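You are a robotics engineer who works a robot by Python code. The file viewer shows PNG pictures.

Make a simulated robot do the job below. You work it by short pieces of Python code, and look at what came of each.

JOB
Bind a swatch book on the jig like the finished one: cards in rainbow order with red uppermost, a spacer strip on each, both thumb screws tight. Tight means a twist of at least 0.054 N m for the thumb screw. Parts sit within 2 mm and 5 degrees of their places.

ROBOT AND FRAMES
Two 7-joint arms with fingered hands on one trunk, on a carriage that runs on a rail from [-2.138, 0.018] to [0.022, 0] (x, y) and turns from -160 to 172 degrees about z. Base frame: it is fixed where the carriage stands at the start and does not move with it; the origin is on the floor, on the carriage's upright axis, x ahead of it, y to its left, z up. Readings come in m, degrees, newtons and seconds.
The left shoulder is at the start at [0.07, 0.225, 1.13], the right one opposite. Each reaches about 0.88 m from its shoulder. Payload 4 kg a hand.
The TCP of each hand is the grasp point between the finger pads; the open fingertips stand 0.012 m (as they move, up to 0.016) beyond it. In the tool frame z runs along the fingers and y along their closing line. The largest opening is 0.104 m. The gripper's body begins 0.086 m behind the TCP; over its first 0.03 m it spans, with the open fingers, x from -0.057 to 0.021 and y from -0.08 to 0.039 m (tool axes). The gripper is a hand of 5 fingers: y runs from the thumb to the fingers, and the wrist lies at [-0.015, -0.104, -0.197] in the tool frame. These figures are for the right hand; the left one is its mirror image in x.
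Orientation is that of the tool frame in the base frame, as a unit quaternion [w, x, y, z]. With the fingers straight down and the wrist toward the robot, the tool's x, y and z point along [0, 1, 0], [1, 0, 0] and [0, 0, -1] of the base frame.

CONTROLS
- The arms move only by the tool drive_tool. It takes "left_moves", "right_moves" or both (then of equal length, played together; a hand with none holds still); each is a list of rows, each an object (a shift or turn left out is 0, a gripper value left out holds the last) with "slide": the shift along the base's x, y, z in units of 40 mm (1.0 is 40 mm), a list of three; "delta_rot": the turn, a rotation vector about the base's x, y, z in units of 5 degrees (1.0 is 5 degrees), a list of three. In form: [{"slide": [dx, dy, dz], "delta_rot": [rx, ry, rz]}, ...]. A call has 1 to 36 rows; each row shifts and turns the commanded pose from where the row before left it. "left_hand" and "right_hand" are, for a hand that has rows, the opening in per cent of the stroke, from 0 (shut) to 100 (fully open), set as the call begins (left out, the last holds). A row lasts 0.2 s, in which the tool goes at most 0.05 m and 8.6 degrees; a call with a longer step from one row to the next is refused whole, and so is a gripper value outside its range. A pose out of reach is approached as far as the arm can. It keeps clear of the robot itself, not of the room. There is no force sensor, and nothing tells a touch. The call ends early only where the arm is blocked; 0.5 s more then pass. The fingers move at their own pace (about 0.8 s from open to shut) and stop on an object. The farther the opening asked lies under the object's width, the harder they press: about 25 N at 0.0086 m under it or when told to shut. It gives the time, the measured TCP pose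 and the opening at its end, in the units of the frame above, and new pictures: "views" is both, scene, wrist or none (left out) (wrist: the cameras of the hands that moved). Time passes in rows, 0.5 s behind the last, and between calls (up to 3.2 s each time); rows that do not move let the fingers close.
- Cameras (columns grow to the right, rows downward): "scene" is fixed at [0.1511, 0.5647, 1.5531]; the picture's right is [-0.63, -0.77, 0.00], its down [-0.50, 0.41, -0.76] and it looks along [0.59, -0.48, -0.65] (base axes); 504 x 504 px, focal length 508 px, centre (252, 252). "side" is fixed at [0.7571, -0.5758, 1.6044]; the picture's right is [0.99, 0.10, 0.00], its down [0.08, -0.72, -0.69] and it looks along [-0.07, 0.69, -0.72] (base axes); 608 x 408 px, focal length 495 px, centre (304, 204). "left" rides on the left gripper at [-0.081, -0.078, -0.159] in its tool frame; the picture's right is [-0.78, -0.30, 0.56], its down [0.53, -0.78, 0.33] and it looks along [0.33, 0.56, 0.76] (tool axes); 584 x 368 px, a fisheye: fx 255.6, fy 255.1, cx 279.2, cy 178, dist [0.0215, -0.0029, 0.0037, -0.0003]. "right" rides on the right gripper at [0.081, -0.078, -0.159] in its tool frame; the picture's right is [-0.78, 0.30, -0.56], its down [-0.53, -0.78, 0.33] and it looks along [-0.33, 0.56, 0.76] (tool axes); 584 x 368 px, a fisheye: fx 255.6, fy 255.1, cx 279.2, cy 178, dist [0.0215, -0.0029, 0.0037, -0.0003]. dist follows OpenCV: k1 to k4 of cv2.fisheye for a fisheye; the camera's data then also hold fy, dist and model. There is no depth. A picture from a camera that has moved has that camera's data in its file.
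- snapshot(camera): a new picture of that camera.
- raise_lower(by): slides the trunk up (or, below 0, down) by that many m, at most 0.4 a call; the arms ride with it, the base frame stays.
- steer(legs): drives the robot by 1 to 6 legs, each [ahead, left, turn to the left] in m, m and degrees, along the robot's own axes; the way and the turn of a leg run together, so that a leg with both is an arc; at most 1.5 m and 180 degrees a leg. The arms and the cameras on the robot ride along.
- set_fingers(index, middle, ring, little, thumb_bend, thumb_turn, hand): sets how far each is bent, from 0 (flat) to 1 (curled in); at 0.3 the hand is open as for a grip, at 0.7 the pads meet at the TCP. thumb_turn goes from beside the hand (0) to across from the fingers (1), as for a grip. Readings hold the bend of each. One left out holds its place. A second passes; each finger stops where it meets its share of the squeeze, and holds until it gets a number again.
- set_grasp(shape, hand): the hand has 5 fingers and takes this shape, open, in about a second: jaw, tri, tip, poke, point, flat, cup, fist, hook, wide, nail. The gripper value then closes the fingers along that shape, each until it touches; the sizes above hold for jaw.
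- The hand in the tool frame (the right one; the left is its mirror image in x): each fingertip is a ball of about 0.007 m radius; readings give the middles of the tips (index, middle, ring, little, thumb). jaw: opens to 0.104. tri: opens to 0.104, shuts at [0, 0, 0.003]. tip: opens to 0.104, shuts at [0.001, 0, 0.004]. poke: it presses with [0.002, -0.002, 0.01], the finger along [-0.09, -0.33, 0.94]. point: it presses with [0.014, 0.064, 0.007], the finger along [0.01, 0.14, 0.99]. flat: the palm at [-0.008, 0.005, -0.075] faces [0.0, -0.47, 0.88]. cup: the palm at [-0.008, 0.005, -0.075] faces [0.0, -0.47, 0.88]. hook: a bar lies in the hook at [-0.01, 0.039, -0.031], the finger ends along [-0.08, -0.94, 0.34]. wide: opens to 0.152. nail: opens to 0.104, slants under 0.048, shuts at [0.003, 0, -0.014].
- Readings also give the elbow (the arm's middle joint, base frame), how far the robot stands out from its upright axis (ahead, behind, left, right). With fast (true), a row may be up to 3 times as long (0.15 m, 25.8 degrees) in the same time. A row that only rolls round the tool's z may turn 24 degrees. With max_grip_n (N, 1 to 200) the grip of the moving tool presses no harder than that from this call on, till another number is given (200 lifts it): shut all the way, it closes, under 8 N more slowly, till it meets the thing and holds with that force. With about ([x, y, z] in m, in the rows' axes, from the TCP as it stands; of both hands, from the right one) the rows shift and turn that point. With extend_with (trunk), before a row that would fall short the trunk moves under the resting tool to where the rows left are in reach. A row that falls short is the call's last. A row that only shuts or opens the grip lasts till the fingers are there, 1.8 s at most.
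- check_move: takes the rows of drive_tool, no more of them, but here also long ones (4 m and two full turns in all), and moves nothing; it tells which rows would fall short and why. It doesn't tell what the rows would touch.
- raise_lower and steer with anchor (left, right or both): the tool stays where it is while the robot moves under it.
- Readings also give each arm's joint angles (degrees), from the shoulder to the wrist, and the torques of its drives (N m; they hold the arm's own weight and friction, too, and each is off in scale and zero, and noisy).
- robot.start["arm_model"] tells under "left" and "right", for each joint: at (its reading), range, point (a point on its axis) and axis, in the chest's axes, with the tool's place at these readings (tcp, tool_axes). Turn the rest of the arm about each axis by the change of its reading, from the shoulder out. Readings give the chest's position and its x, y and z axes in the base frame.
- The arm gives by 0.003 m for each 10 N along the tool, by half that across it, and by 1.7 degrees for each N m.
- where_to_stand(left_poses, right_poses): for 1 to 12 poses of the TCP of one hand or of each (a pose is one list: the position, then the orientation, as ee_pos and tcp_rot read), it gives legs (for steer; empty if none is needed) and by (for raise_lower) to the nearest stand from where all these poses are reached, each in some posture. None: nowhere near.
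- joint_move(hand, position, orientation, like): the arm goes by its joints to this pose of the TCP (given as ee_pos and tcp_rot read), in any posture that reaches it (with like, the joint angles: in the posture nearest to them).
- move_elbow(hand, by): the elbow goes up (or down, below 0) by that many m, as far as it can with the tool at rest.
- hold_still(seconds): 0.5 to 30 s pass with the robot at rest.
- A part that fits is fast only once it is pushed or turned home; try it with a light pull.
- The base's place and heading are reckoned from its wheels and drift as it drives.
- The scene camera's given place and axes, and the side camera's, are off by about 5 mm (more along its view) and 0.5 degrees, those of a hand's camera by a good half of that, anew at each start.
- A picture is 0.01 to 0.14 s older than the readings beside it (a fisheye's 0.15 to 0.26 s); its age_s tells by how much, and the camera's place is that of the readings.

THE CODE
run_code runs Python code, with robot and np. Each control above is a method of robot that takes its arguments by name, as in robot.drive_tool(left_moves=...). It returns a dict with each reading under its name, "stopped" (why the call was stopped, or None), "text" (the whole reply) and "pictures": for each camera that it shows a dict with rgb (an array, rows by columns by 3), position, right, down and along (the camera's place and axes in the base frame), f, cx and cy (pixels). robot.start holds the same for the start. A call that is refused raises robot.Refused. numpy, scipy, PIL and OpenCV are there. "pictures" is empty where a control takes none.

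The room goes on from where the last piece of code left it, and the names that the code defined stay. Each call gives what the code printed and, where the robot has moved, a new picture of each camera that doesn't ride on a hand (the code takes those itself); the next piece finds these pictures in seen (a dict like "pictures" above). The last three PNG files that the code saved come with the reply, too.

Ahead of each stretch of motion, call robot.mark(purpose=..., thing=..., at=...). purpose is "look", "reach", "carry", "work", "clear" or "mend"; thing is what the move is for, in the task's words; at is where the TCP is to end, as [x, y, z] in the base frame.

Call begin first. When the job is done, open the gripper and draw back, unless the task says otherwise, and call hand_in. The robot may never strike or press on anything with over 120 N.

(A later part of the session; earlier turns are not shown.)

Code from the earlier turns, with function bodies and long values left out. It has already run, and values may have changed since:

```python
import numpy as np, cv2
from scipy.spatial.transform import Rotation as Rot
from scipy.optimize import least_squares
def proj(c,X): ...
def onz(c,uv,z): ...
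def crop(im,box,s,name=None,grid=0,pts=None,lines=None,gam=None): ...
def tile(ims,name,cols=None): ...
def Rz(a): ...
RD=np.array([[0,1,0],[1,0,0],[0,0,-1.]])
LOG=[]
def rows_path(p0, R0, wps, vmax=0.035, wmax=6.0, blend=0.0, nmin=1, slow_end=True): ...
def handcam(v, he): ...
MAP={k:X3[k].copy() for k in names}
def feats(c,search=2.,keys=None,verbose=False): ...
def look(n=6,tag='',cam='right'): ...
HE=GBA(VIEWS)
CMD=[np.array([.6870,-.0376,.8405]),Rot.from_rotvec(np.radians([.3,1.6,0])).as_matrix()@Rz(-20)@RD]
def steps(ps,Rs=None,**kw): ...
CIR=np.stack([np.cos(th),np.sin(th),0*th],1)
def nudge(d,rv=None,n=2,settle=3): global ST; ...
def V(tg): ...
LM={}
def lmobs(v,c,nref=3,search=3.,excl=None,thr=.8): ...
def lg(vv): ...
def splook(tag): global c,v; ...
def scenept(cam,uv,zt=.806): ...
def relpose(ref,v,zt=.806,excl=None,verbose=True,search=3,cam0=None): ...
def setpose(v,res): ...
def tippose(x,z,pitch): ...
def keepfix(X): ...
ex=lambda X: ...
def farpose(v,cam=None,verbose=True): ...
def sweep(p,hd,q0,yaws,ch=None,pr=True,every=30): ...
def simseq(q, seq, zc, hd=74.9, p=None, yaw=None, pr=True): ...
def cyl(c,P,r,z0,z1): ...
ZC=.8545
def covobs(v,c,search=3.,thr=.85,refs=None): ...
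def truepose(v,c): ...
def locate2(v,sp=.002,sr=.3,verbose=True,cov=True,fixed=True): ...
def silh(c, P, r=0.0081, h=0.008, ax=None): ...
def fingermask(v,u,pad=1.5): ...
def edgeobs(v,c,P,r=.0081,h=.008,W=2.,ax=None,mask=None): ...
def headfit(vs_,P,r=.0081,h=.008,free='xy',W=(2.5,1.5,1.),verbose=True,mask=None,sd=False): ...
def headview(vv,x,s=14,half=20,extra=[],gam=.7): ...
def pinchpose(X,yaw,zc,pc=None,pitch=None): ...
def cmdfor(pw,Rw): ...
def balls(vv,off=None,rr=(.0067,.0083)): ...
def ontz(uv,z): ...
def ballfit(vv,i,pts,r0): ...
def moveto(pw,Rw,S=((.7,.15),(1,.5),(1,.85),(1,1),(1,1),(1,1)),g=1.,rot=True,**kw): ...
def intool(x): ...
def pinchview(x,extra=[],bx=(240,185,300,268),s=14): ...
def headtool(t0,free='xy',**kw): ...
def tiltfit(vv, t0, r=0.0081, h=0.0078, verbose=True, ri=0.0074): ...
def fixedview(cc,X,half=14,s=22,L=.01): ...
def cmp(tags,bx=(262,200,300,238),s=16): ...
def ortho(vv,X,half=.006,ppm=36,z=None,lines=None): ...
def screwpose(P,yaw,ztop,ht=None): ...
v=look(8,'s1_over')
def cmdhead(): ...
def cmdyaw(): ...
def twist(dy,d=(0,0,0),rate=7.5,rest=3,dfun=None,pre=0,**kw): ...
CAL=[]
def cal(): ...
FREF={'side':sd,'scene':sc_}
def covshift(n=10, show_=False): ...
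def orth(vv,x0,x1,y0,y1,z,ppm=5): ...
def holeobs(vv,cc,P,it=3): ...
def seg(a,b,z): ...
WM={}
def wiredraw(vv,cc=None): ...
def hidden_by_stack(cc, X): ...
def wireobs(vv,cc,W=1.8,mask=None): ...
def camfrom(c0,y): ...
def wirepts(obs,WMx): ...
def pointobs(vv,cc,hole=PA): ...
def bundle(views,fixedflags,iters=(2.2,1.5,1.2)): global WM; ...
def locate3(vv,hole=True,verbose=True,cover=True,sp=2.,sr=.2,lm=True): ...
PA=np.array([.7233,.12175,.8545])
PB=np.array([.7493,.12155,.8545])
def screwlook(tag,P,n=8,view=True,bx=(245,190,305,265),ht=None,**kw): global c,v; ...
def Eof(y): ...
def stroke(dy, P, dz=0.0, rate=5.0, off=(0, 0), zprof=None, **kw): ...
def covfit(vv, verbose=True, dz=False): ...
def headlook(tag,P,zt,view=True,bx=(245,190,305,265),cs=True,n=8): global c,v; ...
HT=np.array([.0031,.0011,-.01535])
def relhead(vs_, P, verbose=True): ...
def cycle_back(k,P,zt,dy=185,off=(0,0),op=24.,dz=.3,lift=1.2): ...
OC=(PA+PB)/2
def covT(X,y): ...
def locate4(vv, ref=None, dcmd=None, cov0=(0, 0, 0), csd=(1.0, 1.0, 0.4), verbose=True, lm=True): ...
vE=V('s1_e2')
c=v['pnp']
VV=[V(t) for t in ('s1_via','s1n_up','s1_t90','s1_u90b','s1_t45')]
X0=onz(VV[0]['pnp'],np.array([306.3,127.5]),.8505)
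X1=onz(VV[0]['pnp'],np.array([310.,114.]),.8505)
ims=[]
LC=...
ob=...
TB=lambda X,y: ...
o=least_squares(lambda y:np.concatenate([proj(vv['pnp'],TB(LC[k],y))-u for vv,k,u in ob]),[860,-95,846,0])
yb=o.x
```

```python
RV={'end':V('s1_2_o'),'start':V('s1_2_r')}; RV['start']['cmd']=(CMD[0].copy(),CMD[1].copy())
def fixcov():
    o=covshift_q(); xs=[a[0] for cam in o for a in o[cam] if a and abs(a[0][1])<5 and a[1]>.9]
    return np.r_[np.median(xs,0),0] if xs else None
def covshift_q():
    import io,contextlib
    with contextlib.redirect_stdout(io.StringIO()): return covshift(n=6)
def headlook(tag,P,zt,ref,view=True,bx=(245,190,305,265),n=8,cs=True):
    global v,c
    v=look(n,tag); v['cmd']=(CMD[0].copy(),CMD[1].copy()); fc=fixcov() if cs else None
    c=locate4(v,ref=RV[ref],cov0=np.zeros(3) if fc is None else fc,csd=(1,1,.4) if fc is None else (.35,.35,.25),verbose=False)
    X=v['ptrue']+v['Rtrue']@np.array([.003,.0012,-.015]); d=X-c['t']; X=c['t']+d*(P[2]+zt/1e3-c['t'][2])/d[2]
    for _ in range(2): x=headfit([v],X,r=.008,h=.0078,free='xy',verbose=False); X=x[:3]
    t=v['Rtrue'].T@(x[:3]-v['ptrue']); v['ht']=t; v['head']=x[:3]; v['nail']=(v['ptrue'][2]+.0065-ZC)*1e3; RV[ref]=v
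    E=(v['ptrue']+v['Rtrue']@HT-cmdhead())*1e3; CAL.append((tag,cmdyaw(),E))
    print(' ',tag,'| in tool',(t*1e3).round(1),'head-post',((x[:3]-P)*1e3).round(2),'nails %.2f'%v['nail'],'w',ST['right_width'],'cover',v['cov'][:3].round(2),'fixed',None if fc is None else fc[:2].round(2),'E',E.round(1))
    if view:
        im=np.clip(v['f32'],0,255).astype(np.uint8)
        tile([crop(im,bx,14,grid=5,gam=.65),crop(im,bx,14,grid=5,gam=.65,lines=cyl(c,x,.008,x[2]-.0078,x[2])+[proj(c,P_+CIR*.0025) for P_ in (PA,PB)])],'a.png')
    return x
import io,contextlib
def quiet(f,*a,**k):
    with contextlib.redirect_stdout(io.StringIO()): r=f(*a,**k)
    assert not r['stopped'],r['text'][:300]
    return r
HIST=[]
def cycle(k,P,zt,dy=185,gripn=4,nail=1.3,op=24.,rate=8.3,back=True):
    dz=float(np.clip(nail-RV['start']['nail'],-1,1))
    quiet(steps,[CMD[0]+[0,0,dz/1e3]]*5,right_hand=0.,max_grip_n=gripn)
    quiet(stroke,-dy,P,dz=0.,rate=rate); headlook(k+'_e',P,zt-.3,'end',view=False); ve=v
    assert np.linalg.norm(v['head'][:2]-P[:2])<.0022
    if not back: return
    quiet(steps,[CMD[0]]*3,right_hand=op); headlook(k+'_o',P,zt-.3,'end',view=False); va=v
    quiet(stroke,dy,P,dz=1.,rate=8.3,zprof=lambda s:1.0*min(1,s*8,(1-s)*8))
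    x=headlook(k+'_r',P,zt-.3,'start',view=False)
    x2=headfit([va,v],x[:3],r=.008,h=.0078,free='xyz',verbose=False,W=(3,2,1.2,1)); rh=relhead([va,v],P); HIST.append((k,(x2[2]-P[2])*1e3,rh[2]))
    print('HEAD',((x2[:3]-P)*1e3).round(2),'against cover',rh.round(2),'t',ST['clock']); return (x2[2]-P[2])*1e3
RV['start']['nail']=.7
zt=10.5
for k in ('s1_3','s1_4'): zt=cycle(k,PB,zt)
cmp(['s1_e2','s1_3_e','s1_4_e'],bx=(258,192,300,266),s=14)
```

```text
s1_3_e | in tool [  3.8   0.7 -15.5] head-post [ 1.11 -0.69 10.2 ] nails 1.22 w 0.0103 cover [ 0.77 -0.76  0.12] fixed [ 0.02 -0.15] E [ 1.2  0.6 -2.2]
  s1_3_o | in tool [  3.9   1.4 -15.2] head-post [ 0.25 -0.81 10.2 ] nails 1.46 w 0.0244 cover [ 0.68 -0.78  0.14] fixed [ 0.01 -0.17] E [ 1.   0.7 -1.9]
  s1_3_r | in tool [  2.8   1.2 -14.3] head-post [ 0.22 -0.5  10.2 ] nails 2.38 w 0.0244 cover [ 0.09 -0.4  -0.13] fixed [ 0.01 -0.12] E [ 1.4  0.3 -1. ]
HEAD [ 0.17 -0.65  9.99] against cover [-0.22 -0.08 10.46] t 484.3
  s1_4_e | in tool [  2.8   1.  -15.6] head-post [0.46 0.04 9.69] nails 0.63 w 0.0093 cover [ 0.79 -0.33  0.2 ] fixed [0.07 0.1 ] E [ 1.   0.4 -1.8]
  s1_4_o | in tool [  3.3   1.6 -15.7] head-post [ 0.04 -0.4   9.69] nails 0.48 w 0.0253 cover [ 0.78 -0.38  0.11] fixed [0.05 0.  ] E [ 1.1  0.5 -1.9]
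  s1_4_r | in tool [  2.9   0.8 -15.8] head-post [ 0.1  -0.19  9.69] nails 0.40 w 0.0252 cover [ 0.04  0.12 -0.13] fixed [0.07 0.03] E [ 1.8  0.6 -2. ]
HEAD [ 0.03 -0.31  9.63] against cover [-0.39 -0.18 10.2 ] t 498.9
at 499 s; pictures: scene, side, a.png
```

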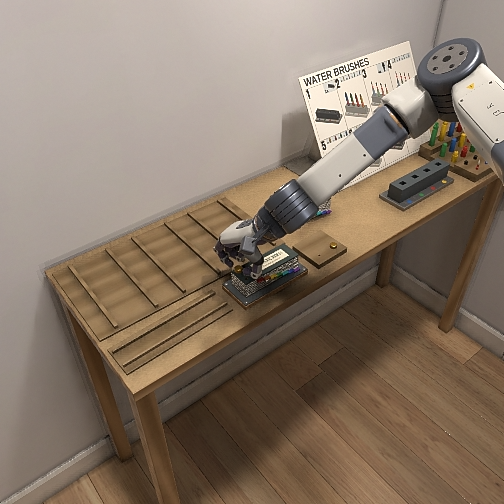

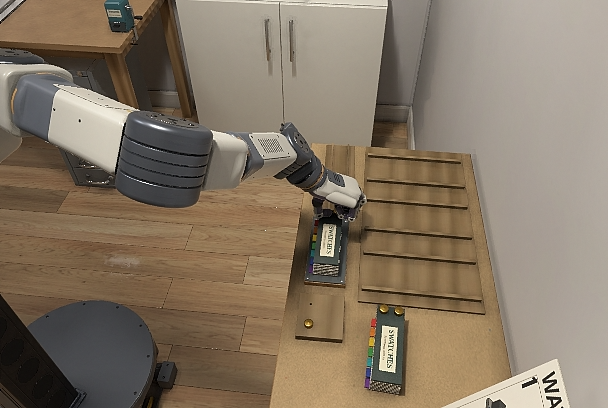

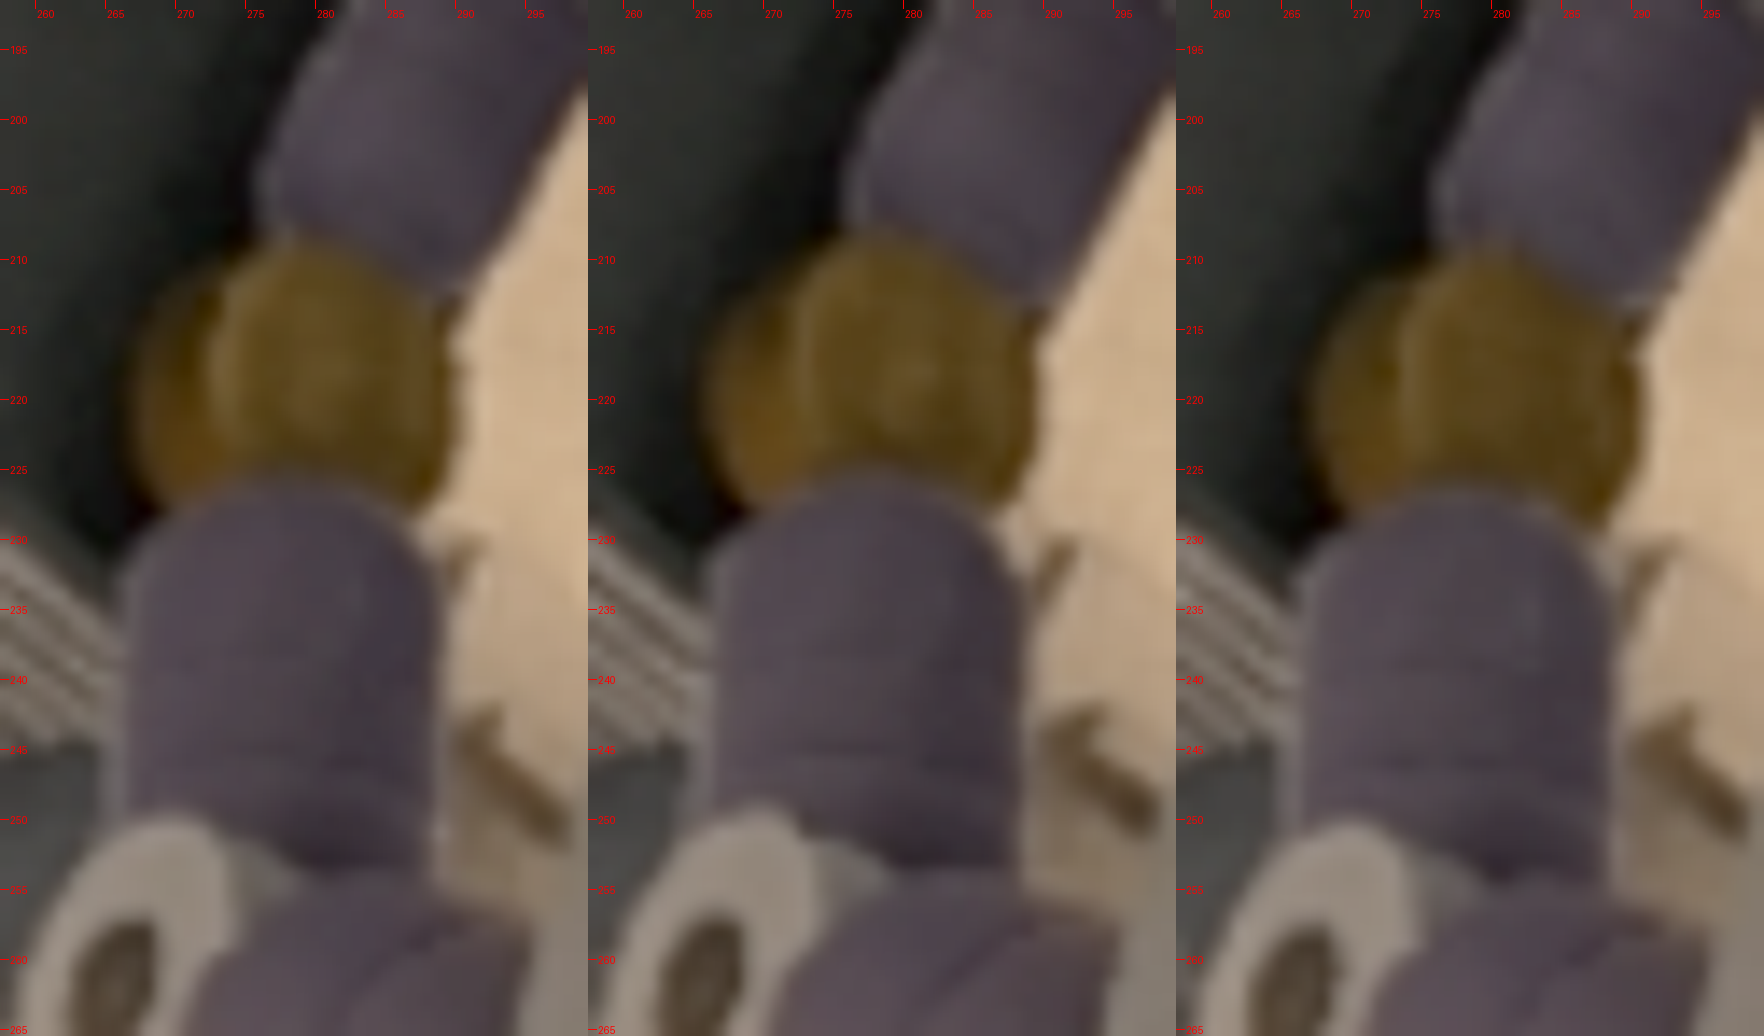

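```python
def nailcmd(): return (cmdhead()[2]-.01535+.0065-ZC)*1e3-1.8
def cycle(k,P,zt,dy=185,gripn=4,nail=1.2,op=24.,rate=8.3,back=True):
    dz=float(np.clip(nail-nailcmd(),-1,1))
    quiet(steps,[CMD[0]+[0,0,dz/1e3]]*5,right_hand=0.,max_grip_n=gripn)
    quiet(stroke,-dy,P,dz=0.,rate=rate); headlook(k+'_e',P,zt-.3,'end',view=False); ve=v
    assert np.linalg.norm(v['head'][:2]-P[:2])<.0022
    if not back: return zt
    return goback(k,P,zt,dy,op)
def goback(k,P,zt,dy=185,op=24.):
    quiet(steps,[CMD[0]]*3,right_hand=op); headlook(k+'_o',P,zt-.3,'end',view=False); va=v
    quiet(stroke,dy,P,dz=1.,rate=8.3,zprof=lambda s:1.0*min(1,s*8,(1-s)*8))
    x=headlook(k+'_r',P,zt-.3,'start',view=False)
    x2=headfit([va,v],x[:3],r=.008,h=.0078,free='xyz',verbose=False,W=(3,2,1.2,1)); rh=relhead([va,v],P); HIST.append((k,(x2[2]-P[2])*1e3,rh[2]))
    print('HEAD',((x2[:3]-P)*1e3).round(2),'against cover',rh.round(2),'t',ST['clock']); return (x2[2]-P[2])*1e3
print(nailcmd())
for k in ('s1_5','s1_6'): zt=cycle(k,PB,zt)
cmp(['s1_4_e','s1_5_e','s1_6_e'],bx=(258,192,300,266),s=14)
```

```text
0.5992271599104775
  s1_5_e | in tool [  3.2   1.4 -14.2] head-post [0.12 0.67 9.33] nails 1.59 w 0.0107 cover [ 0.34 -0.16  0.33] fixed [-0.    0.19] E [ 1.   1.6 -1.4]
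  s1_5_o | in tool [  3.9   1.6 -14.3] head-post [ 0.14 -0.28  9.33] nails 1.53 w 0.0248 cover [ 0.39 -0.29  0.33] fixed [-0.04  0.06] E [ 1.1  1.3 -1.5]
  s1_5_r | in tool [  1.6   1.8 -14.8] head-post [ 0.63 -0.14  9.33] nails 0.99 w 0.0247 cover [-0.16  0.07  0.14] fixed [-0.05  0.07] E [ 1.   1.6 -2. ]
HEAD [ 0.27 -0.26  9.47] against cover [ 0.15 -0.18  9.94] t 513.3
  s1_6_e | in tool [  3.2   0.7 -14.1] head-post [ 1.66 -0.21  9.17] nails 1.60 w 0.0101 cover [ 1.17 -0.54 -0.04] fixed [ 0.33 -0.06] E [ 1.8  0.5 -1.4]
  s1_6_o | in tool [  3.5   1.9 -14.5] head-post [ 0.65 -0.79  9.17] nails 1.12 w 0.0248 cover [ 1.13 -0.44 -0.08] fixed [ 0.24 -0.04] E [ 1.9  0.4 -1.9]
  s1_6_r | in tool [  3.    0.9 -15.1] head-post [ 0.45 -0.43  9.17] nails 0.61 w 0.0248 cover [ 0.57  0.03 -0.27] fixed [ 0.27 -0.06] E [ 2.   0.3 -2.4]
HEAD [ 0.48 -0.6   8.84] against cover [-0.37 -0.36  9.31] t 527.8
at 528 s; pictures: scene, side, a.png
```

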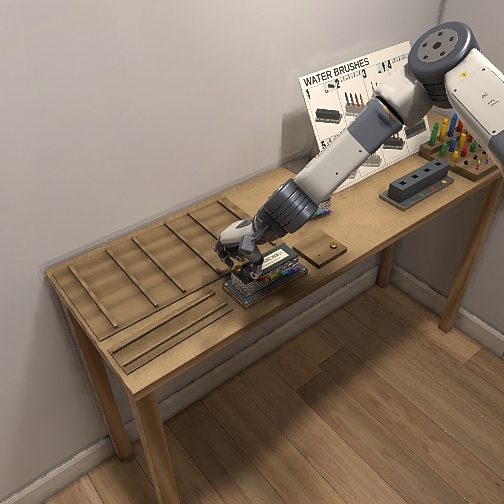

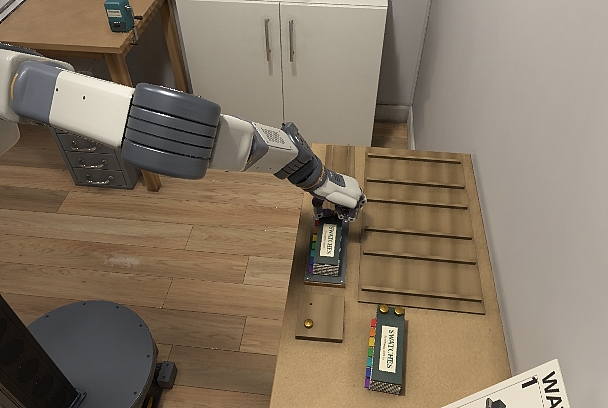

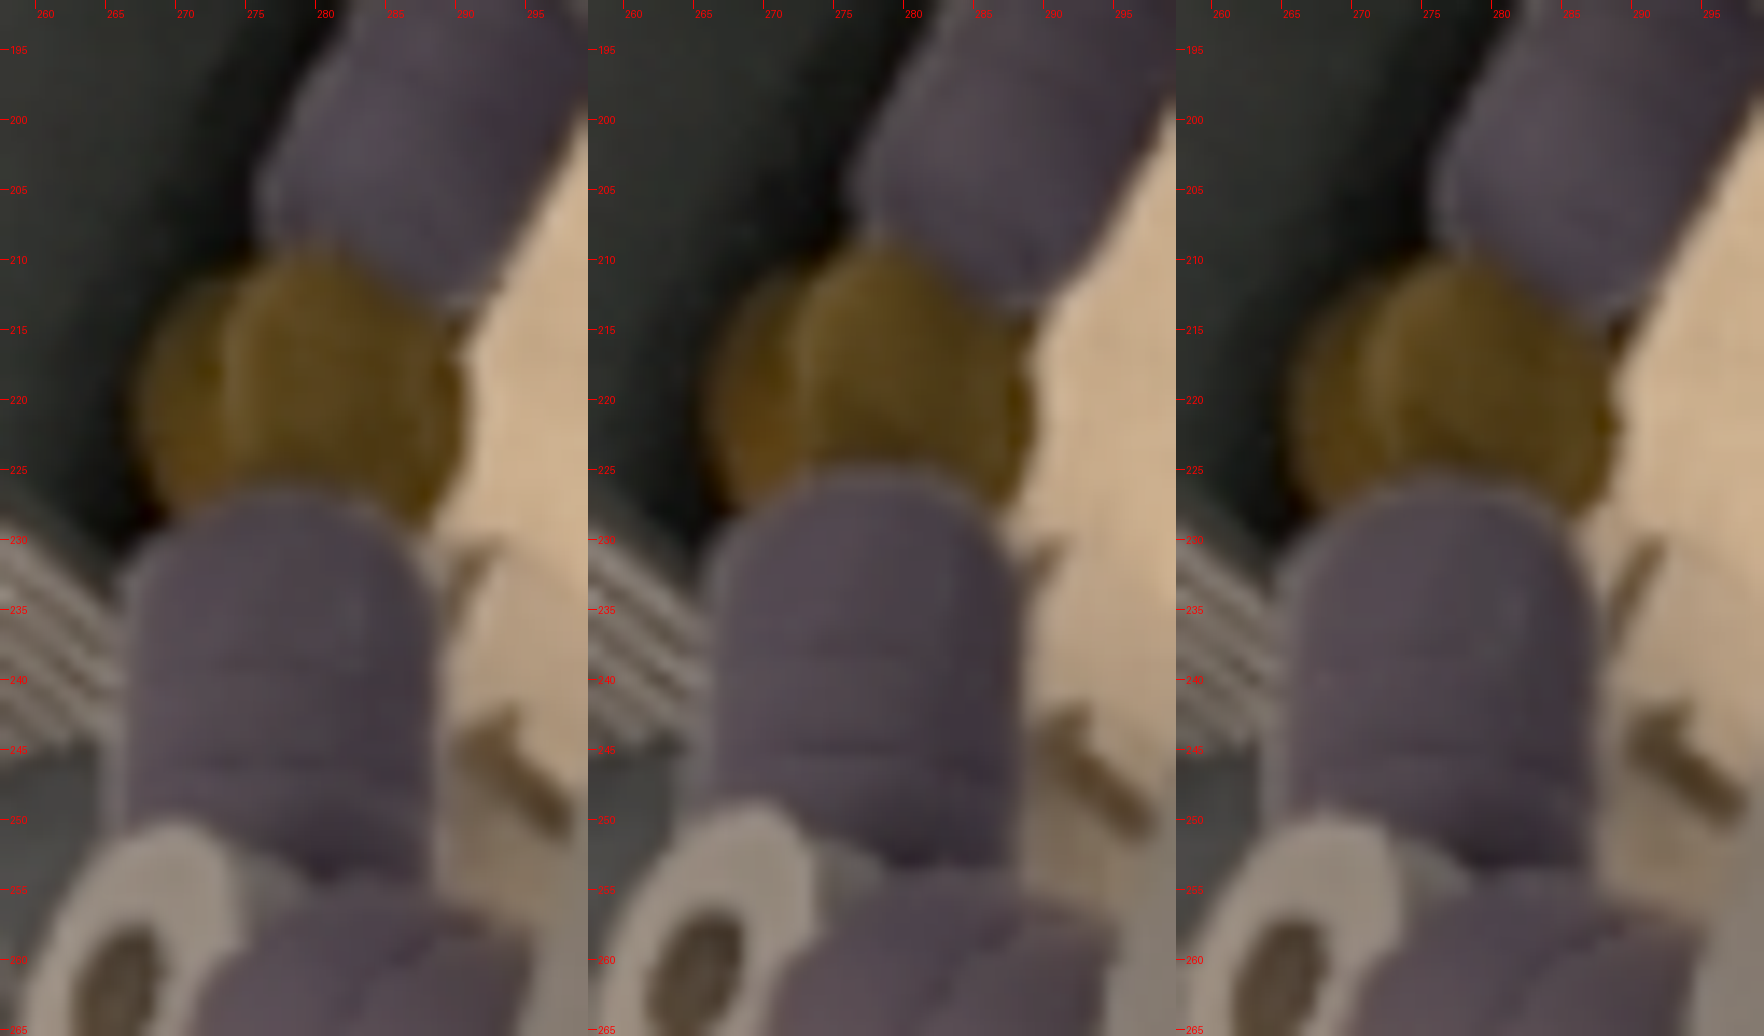

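```python
for L in LOG[-22:]: print(L['clock'],L['right_joint angles'],L['chest position'][2],L['right_joint torques'][4:])
rows,_,_=rows_path(CMD[0],CMD[1],[(CMD[0]+[0,.005,0],Rz(-90)@CMD[1]),(CMD[0]+[0,.007,0],Rz(-175)@CMD[1])],wmax=8); print(robot.check_move(right_moves=rows)['text'][:100])
```

```text
449.1 [62.0, 78.7, -89.1, 43.5, -57.7, 102.0, 24.5] 1.2023 [0.24, 0.67, 0.01]
454.6 [68.4, 109.4, -104.1, 105.9, -140.2, 43.1, -91.4] 1.2027 [-0.62, 0.28, 0.07]
456.6 [68.4, 109.4, -104.1, 106.0, -140.2, 43.2, -91.4] 1.2027 [-0.63, 0.09, 0.0]
462.9 [63.2, 78.3, -90.6, 42.8, -57.6, 102.0, 24.4] 1.2026 [0.1, 0.46, -0.13]
464.5 [63.2, 78.2, -90.6, 42.8, -57.6, 102.0, 24.3] 1.2026 [0.23, 0.72, -0.1]
470.0 [65.5, 109.7, -101.5, 106.3, -139.6, 42.6, -91.2] 1.1977 [-0.79, 0.14, 0.01]
471.8 [65.5, 109.7, -101.5, 106.3, -139.6, 42.7, -91.1] 1.1977 [-0.72, 0.2, 0.04]
477.3 [62.7, 78.8, -89.9, 43.5, -57.6, 101.7, 24.6] 1.2008 [0.15, 0.62, -0.13]
478.8 [62.7, 78.8, -89.9, 43.6, -57.7, 101.7, 24.6] 1.2008 [0.2, 0.69, 0.0]
484.3 [67.2, 109.8, -102.7, 106.4, -139.8, 43.0, -91.9] 1.1982 [-0.69, 0.22, 0.03]
485.8 [67.2, 109.7, -102.8, 106.3, -140.0, 42.9, -91.7] 1.1982 [-0.54, 0.13, -0.08]
491.4 [65.8, 78.4, -94.4, 42.9, -56.2, 101.7, 24.3] 1.1997 [0.19, 0.62, -0.12]
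493.4 [65.8, 78.4, -94.4, 42.9, -56.2, 101.7, 24.2] 1.1997 [0.21, 0.67, -0.1]
498.9 [66.0, 109.7, -101.8, 106.4, -140.0, 42.8, -91.3] 1.197 [-0.69, 0.2, 0.0]
500.7 [66.0, 109.8, -101.7, 106.5, -139.8, 42.9, -91.4] 1.197 [-0.67, 0.11, 0.02]
506.2 [61.7, 78.2, -88.7, 42.8, -58.0, 102.0, 24.4] 1.2028 [0.16, 0.59, -0.02]
507.6 [61.7, 78.2, -88.7, 42.7, -58.0, 102.0, 24.4] 1.2028 [0.17, 0.62, -0.02]
513.3 [58.7, 108.8, -97.7, 106.1, -141.3, 40.9, -87.0] 1.2029 [-0.69, 0.19, 0.07]
515.0 [58.8, 108.8, -97.7, 106.2, -141.2, 40.9, -87.0] 1.2029 [-0.72, 0.15, -0.06]
520.5 [56.6, 77.6, -81.4, 41.6, -60.4, 103.1, 24.3] 1.206 [0.06, 0.45, -0.09]
522.3 [56.6, 77.6, -81.4, 41.6, -60.4, 103.1, 24.3] 1.2059 [0.19, 0.68, -0.03]
527.8 [53.5, 108.0, -94.8, 105.4, -142.0, 39.4, -84.4] 1.2063 [-0.64, 0.17, -0.11]
every row is in reach
right fingertips at the last pose, as now bent (base frame): [[0.731, 0.115, 0
at 528 s; pictures: scene, side
```

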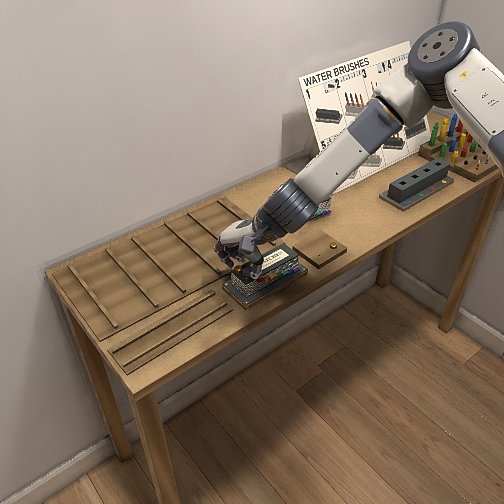

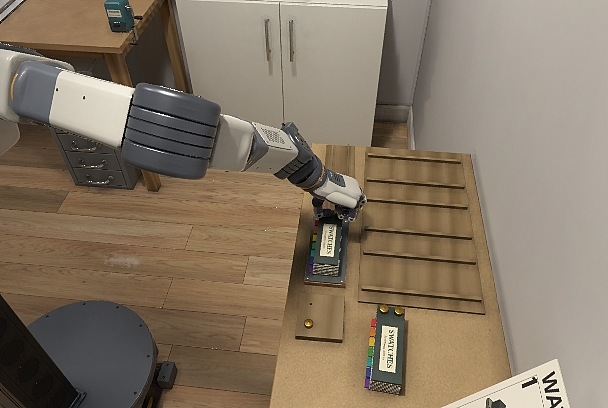

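```python
import inspect
robot.mark(purpose='work',thing='first thumb screw',at=[float(PB[0]),float(PB[1]),0.85])
zt=cycle('s1_7',PB,zt)
cmp(['s1_5_e','s1_6_e','s1_7_e'],bx=(258,192,300,266),s=14)
```

```text
s1_7_e | in tool [  3.3   1.4 -13.9] head-post [ 0.41 -0.21  8.54] nails 1.16 w 0.0109 cover [ 0.61 -0.69  0.21] fixed [ 0.08 -0.11] E [ 1.3  0.7 -1.8]
  s1_7_o | in tool [  3.6   2.1 -14. ] head-post [-0.14 -0.63  8.54] nails 1.04 w 0.0256 cover [ 0.59 -0.65  0.19] fixed [ 0.08 -0.12] E [ 1.3  0.7 -1.9]
  s1_7_r | in tool [  2.1   1.9 -13.8] head-post [ 0.21 -0.4   8.54] nails 1.24 w 0.0251 cover [ 0.08 -0.06 -0.06] fixed [ 0.09 -0.07] E [ 0.6  0.8 -1.8]
HEAD [-0.02 -0.55  8.62] against cover [-0.32 -0.19  9.12] t 542.1
at 542 s; pictures: scene, side, a.png
```

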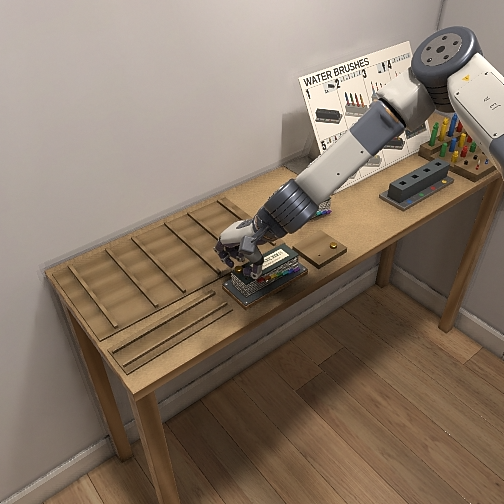

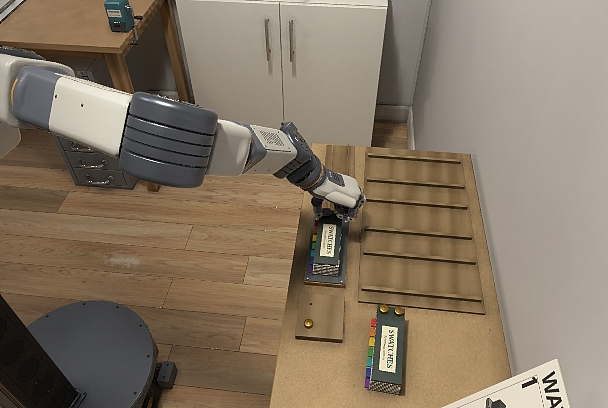

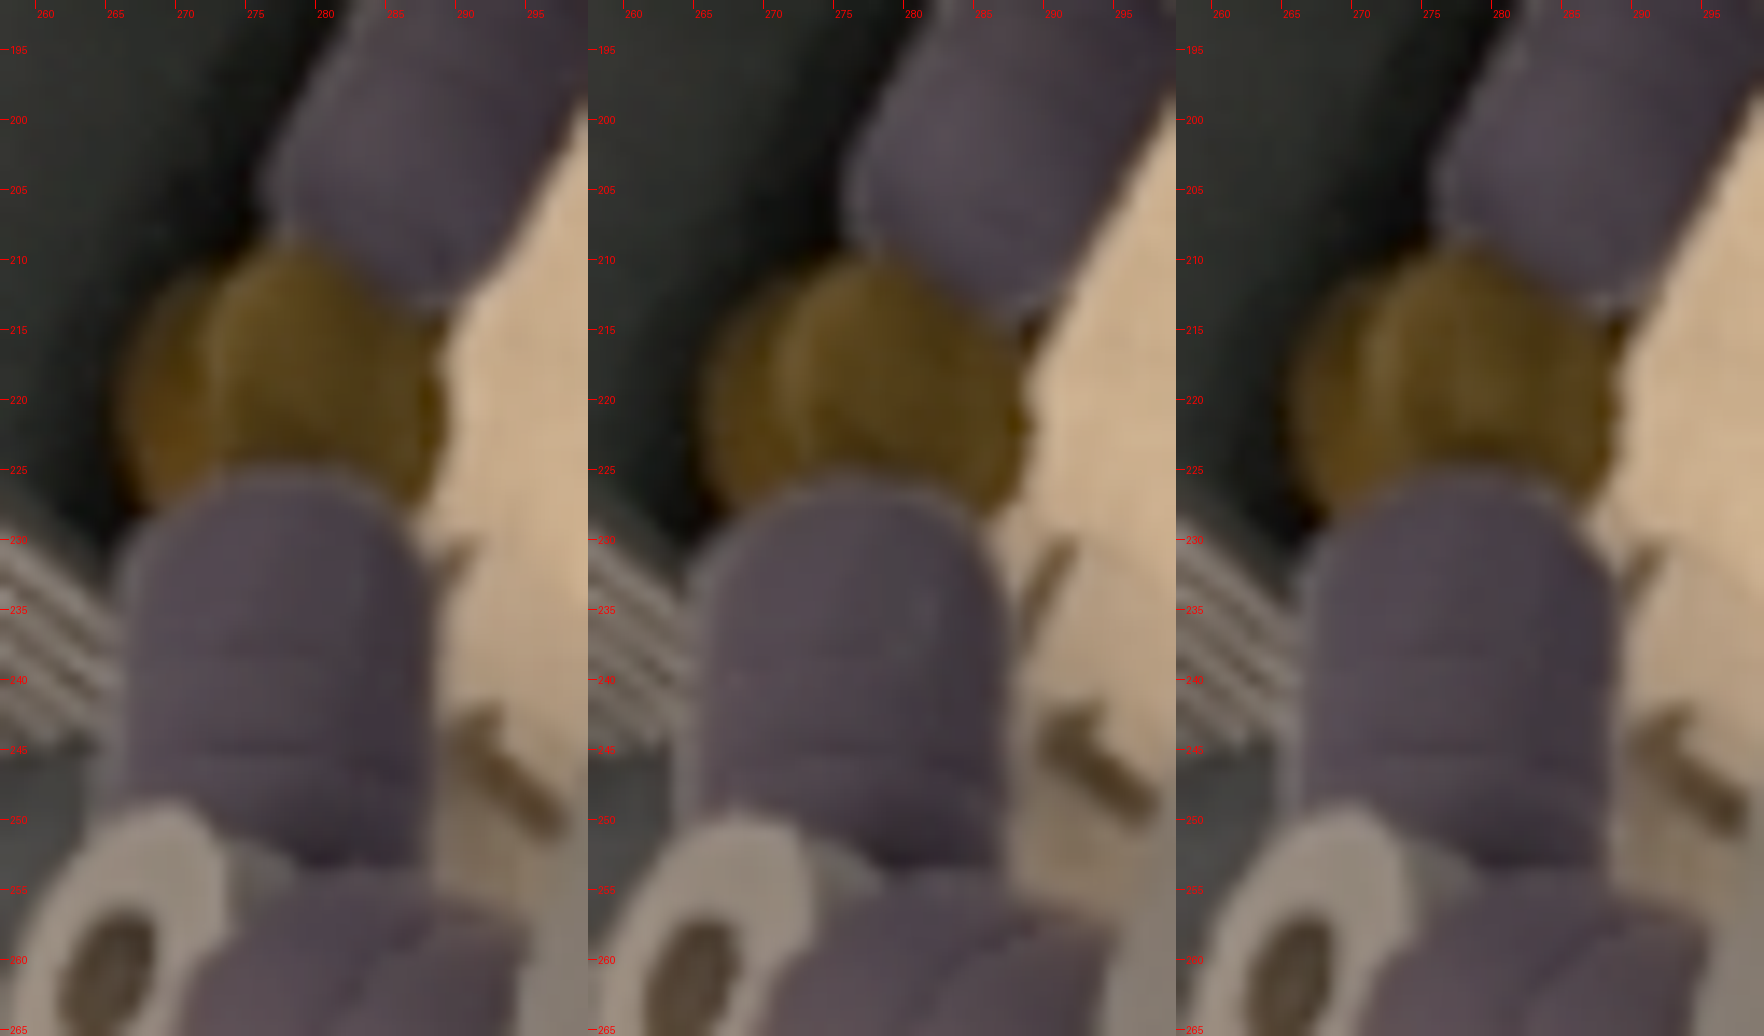

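```python
zt=cycle('s1_8',PB,zt,gripn=8)
cmp(['s1_6_e','s1_7_e','s1_8_e'],bx=(258,192,300,266),s=14)
print(HIST); print({k:ST[k] for k in ST if 'right' in k})
```

```text
s1_8_e | in tool [  2.7   1.4 -13.3] head-post [0.26 0.24 8.32] nails 1.53 w 0.0106 cover [ 0.6  -0.47  0.2 ] fixed [ 0.07 -0.02] E [ 1.3  0.6 -1.5]
  s1_8_o | in tool [  3.7   2.1 -14.4] head-post [ 0.17 -0.61  8.32] nails 0.42 w 0.0253 cover [ 0.68 -0.53  0.15] fixed [ 0.06 -0.09] E [ 1.6  0.8 -2.6]
  s1_8_r | in tool [  2.7   1.5 -13.7] head-post [ 0.3  -0.53  8.32] nails 1.16 w 0.0253 cover [-0.04 -0.22  0.  ] fixed [ 0.11 -0.05] E [ 1.2  0.2 -1.8]
HEAD [ 0.23 -0.57  8.34] against cover [-0.11 -0.21  8.86] t 556.5
[('s1_3', 9.993674107538597, 10.457947924387035), ('s1_4', 9.625263513048044, 10.196938328559835), ('s1_5', 9.468069223743324, 9.940062968421536), ('s1_6', 8.838647876733718, 9.306658222592802), ('s1_7', 8.622614039236364, 9.124678660008989), ('s1_8', 8.34374216241962, 8.857457727229011)]
{'right_ee_pos': [0.7499, 0.1183, 0.8497], 'right_tcp_rot': [0.002, 0.606, 0.795, -0.001], 'right_width': 0.0253, 'right_shape': 'nail', 'right_bend': [0.71, 0.93, 0.95, 0.96, 0.5, 1.0], 'right_fingertips': [[0.001, 0.019, -0.0138], [-0.0078, -0.0043, -0.0478], [-0.0247, -0.0078, -0.0558], [-0.0365, -0.0087, -0.0625], [0.0026, -0.0213, -0.0143]], 'right_joint angles': [55.3, 108.9, -95.2, 106.0, -140.8, 39.8, -86.6], 'right_joint torques': [0.31, 7.22, 8.41, 1.1, -0.69, 0.31, 0.01], 'right_elbow': [0.5553, -0.1529, 1.2493], "right joints allow a turn about the tool's z of": [360.0, -30.0]}
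at 557 s; pictures: scene, side, a.png
```

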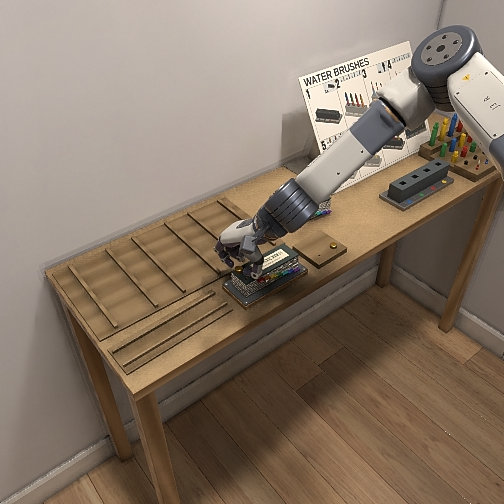

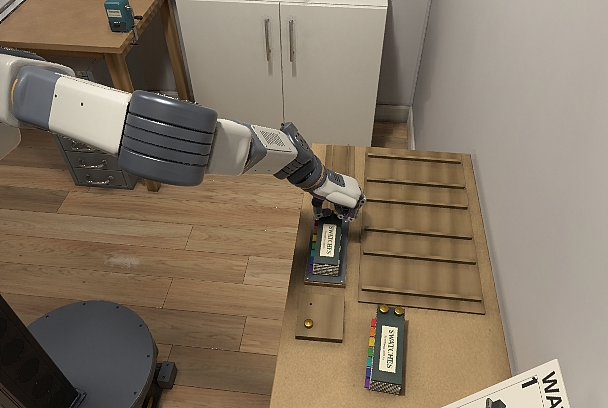

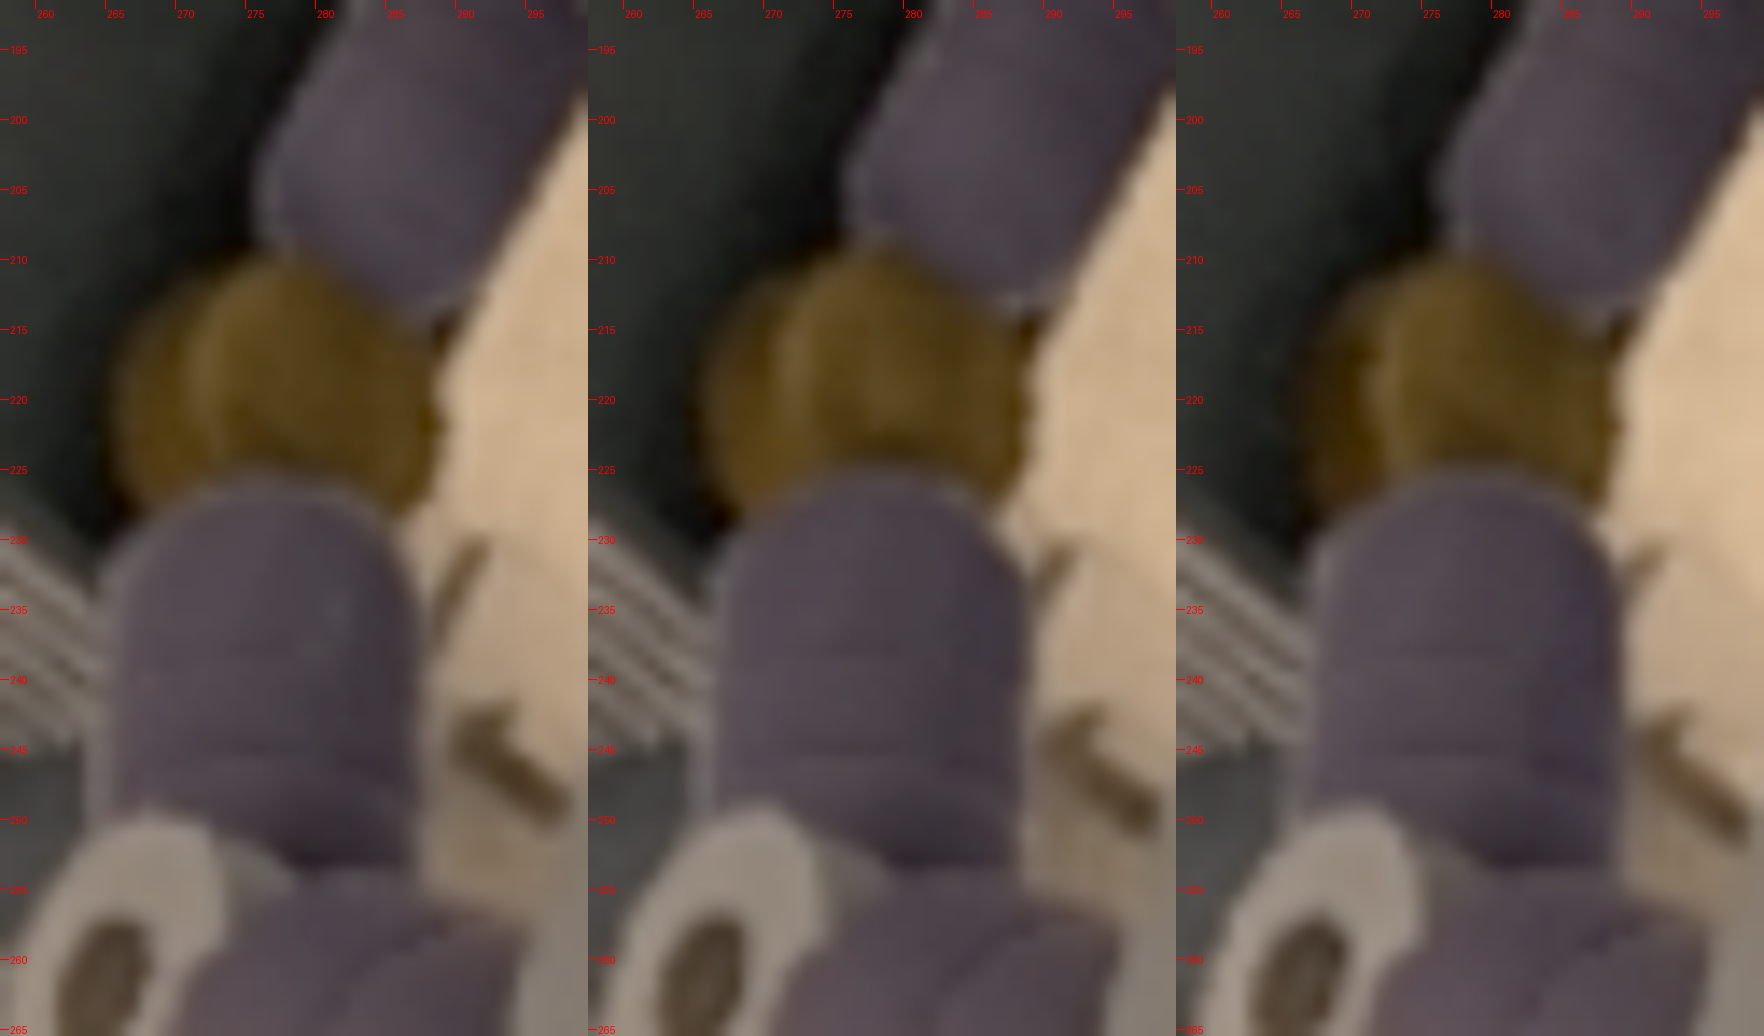

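```python
zt=cycle('s1_9',PB,zt,gripn=10)
cmp(['s1_7_e','s1_8_e','s1_9_e'],bx=(258,192,300,266),s=14)
print(HIST[-3:]); print({k:ST[k] for k in ST if 'right' in k})
```

```text
s1_9_e | in tool [ -1.    3.2 -11.7] head-post [-2.79  5.64  8.04] nails 2.86 w 0.0003 cover [-2.59 -0.47  0.95] fixed None E [ 0.7  2.6 -0.1]
Traceback (most recent call last):
  File "code361", line 1, in <module>
    zt=cycle('s1_9',PB,zt,gripn=10)
  File "code356", line 6, in cycle
    assert np.linalg.norm(v['head'][:2]-P[:2])<.0022
           ^^^^^^^^^^^^^^^^^^^^^^^^^^^^^^^^^^^^^^^^^
AssertionError
at 568 s; pictures: scene, side
```

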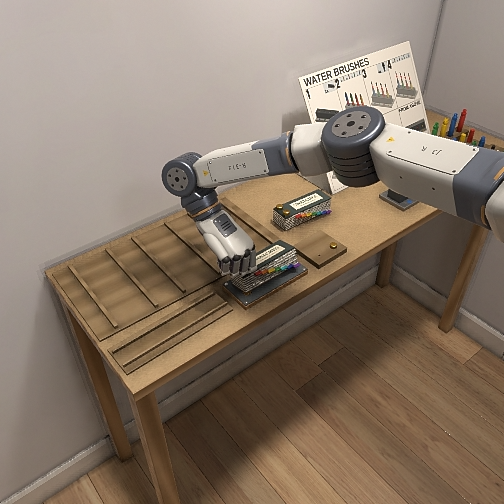

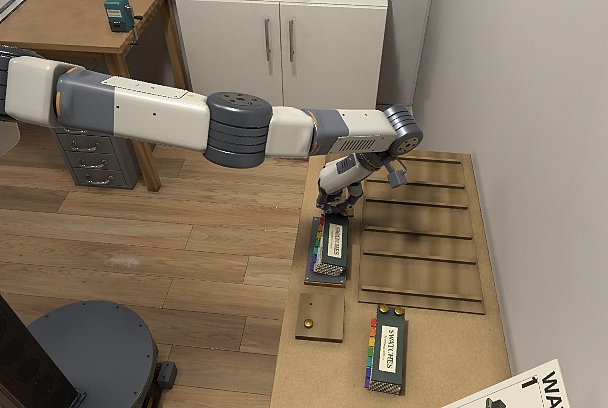

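```python
print({k:ST[k] for k in ST if 'right' in k})
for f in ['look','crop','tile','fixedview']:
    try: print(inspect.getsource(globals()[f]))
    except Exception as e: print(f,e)
fs=look(10,'s1_9_side','side'); fc_=look(10,'s1_9_scene','scene')
u8=lambda w:np.clip(w['f32'],0,255).astype(np.uint8)
tile([crop(u8(FREF['side']),(295,190,365,295),8,grid=10),crop(u8(fs),(295,190,365,295),8,grid=10)],'a.png')
tile([crop(u8(FREF['scene']),(212,230,318,315),8,grid=10),crop(u8(fc_),(212,230,318,315),8,grid=10)],'b.png')
tile([crop(u8(V('s1_8_e')),(150,100,400,368),3,grid=20,gam=.7),crop(u8(V('s1_9_e')),(150,100,400,368),3,grid=20,gam=.7)],'c.png')
```

```text
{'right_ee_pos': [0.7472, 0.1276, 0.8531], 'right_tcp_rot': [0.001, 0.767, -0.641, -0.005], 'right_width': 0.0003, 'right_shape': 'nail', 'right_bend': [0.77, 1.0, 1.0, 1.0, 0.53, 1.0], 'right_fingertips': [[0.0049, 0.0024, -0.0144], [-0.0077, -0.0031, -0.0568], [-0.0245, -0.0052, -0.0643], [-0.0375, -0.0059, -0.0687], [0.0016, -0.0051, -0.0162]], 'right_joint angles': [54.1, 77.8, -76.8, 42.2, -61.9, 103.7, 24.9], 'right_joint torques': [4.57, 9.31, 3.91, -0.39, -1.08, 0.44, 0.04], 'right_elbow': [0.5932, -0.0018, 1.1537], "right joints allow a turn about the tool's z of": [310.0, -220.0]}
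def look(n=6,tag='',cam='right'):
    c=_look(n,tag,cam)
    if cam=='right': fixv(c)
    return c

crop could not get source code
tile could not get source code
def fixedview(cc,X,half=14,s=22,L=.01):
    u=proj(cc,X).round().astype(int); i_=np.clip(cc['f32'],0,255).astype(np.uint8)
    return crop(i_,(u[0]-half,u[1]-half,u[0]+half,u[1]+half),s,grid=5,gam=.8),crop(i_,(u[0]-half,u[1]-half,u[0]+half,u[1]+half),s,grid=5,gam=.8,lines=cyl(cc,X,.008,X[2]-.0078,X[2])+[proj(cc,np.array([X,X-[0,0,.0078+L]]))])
at 572 s; pictures: a.png, b.png, c.png
```

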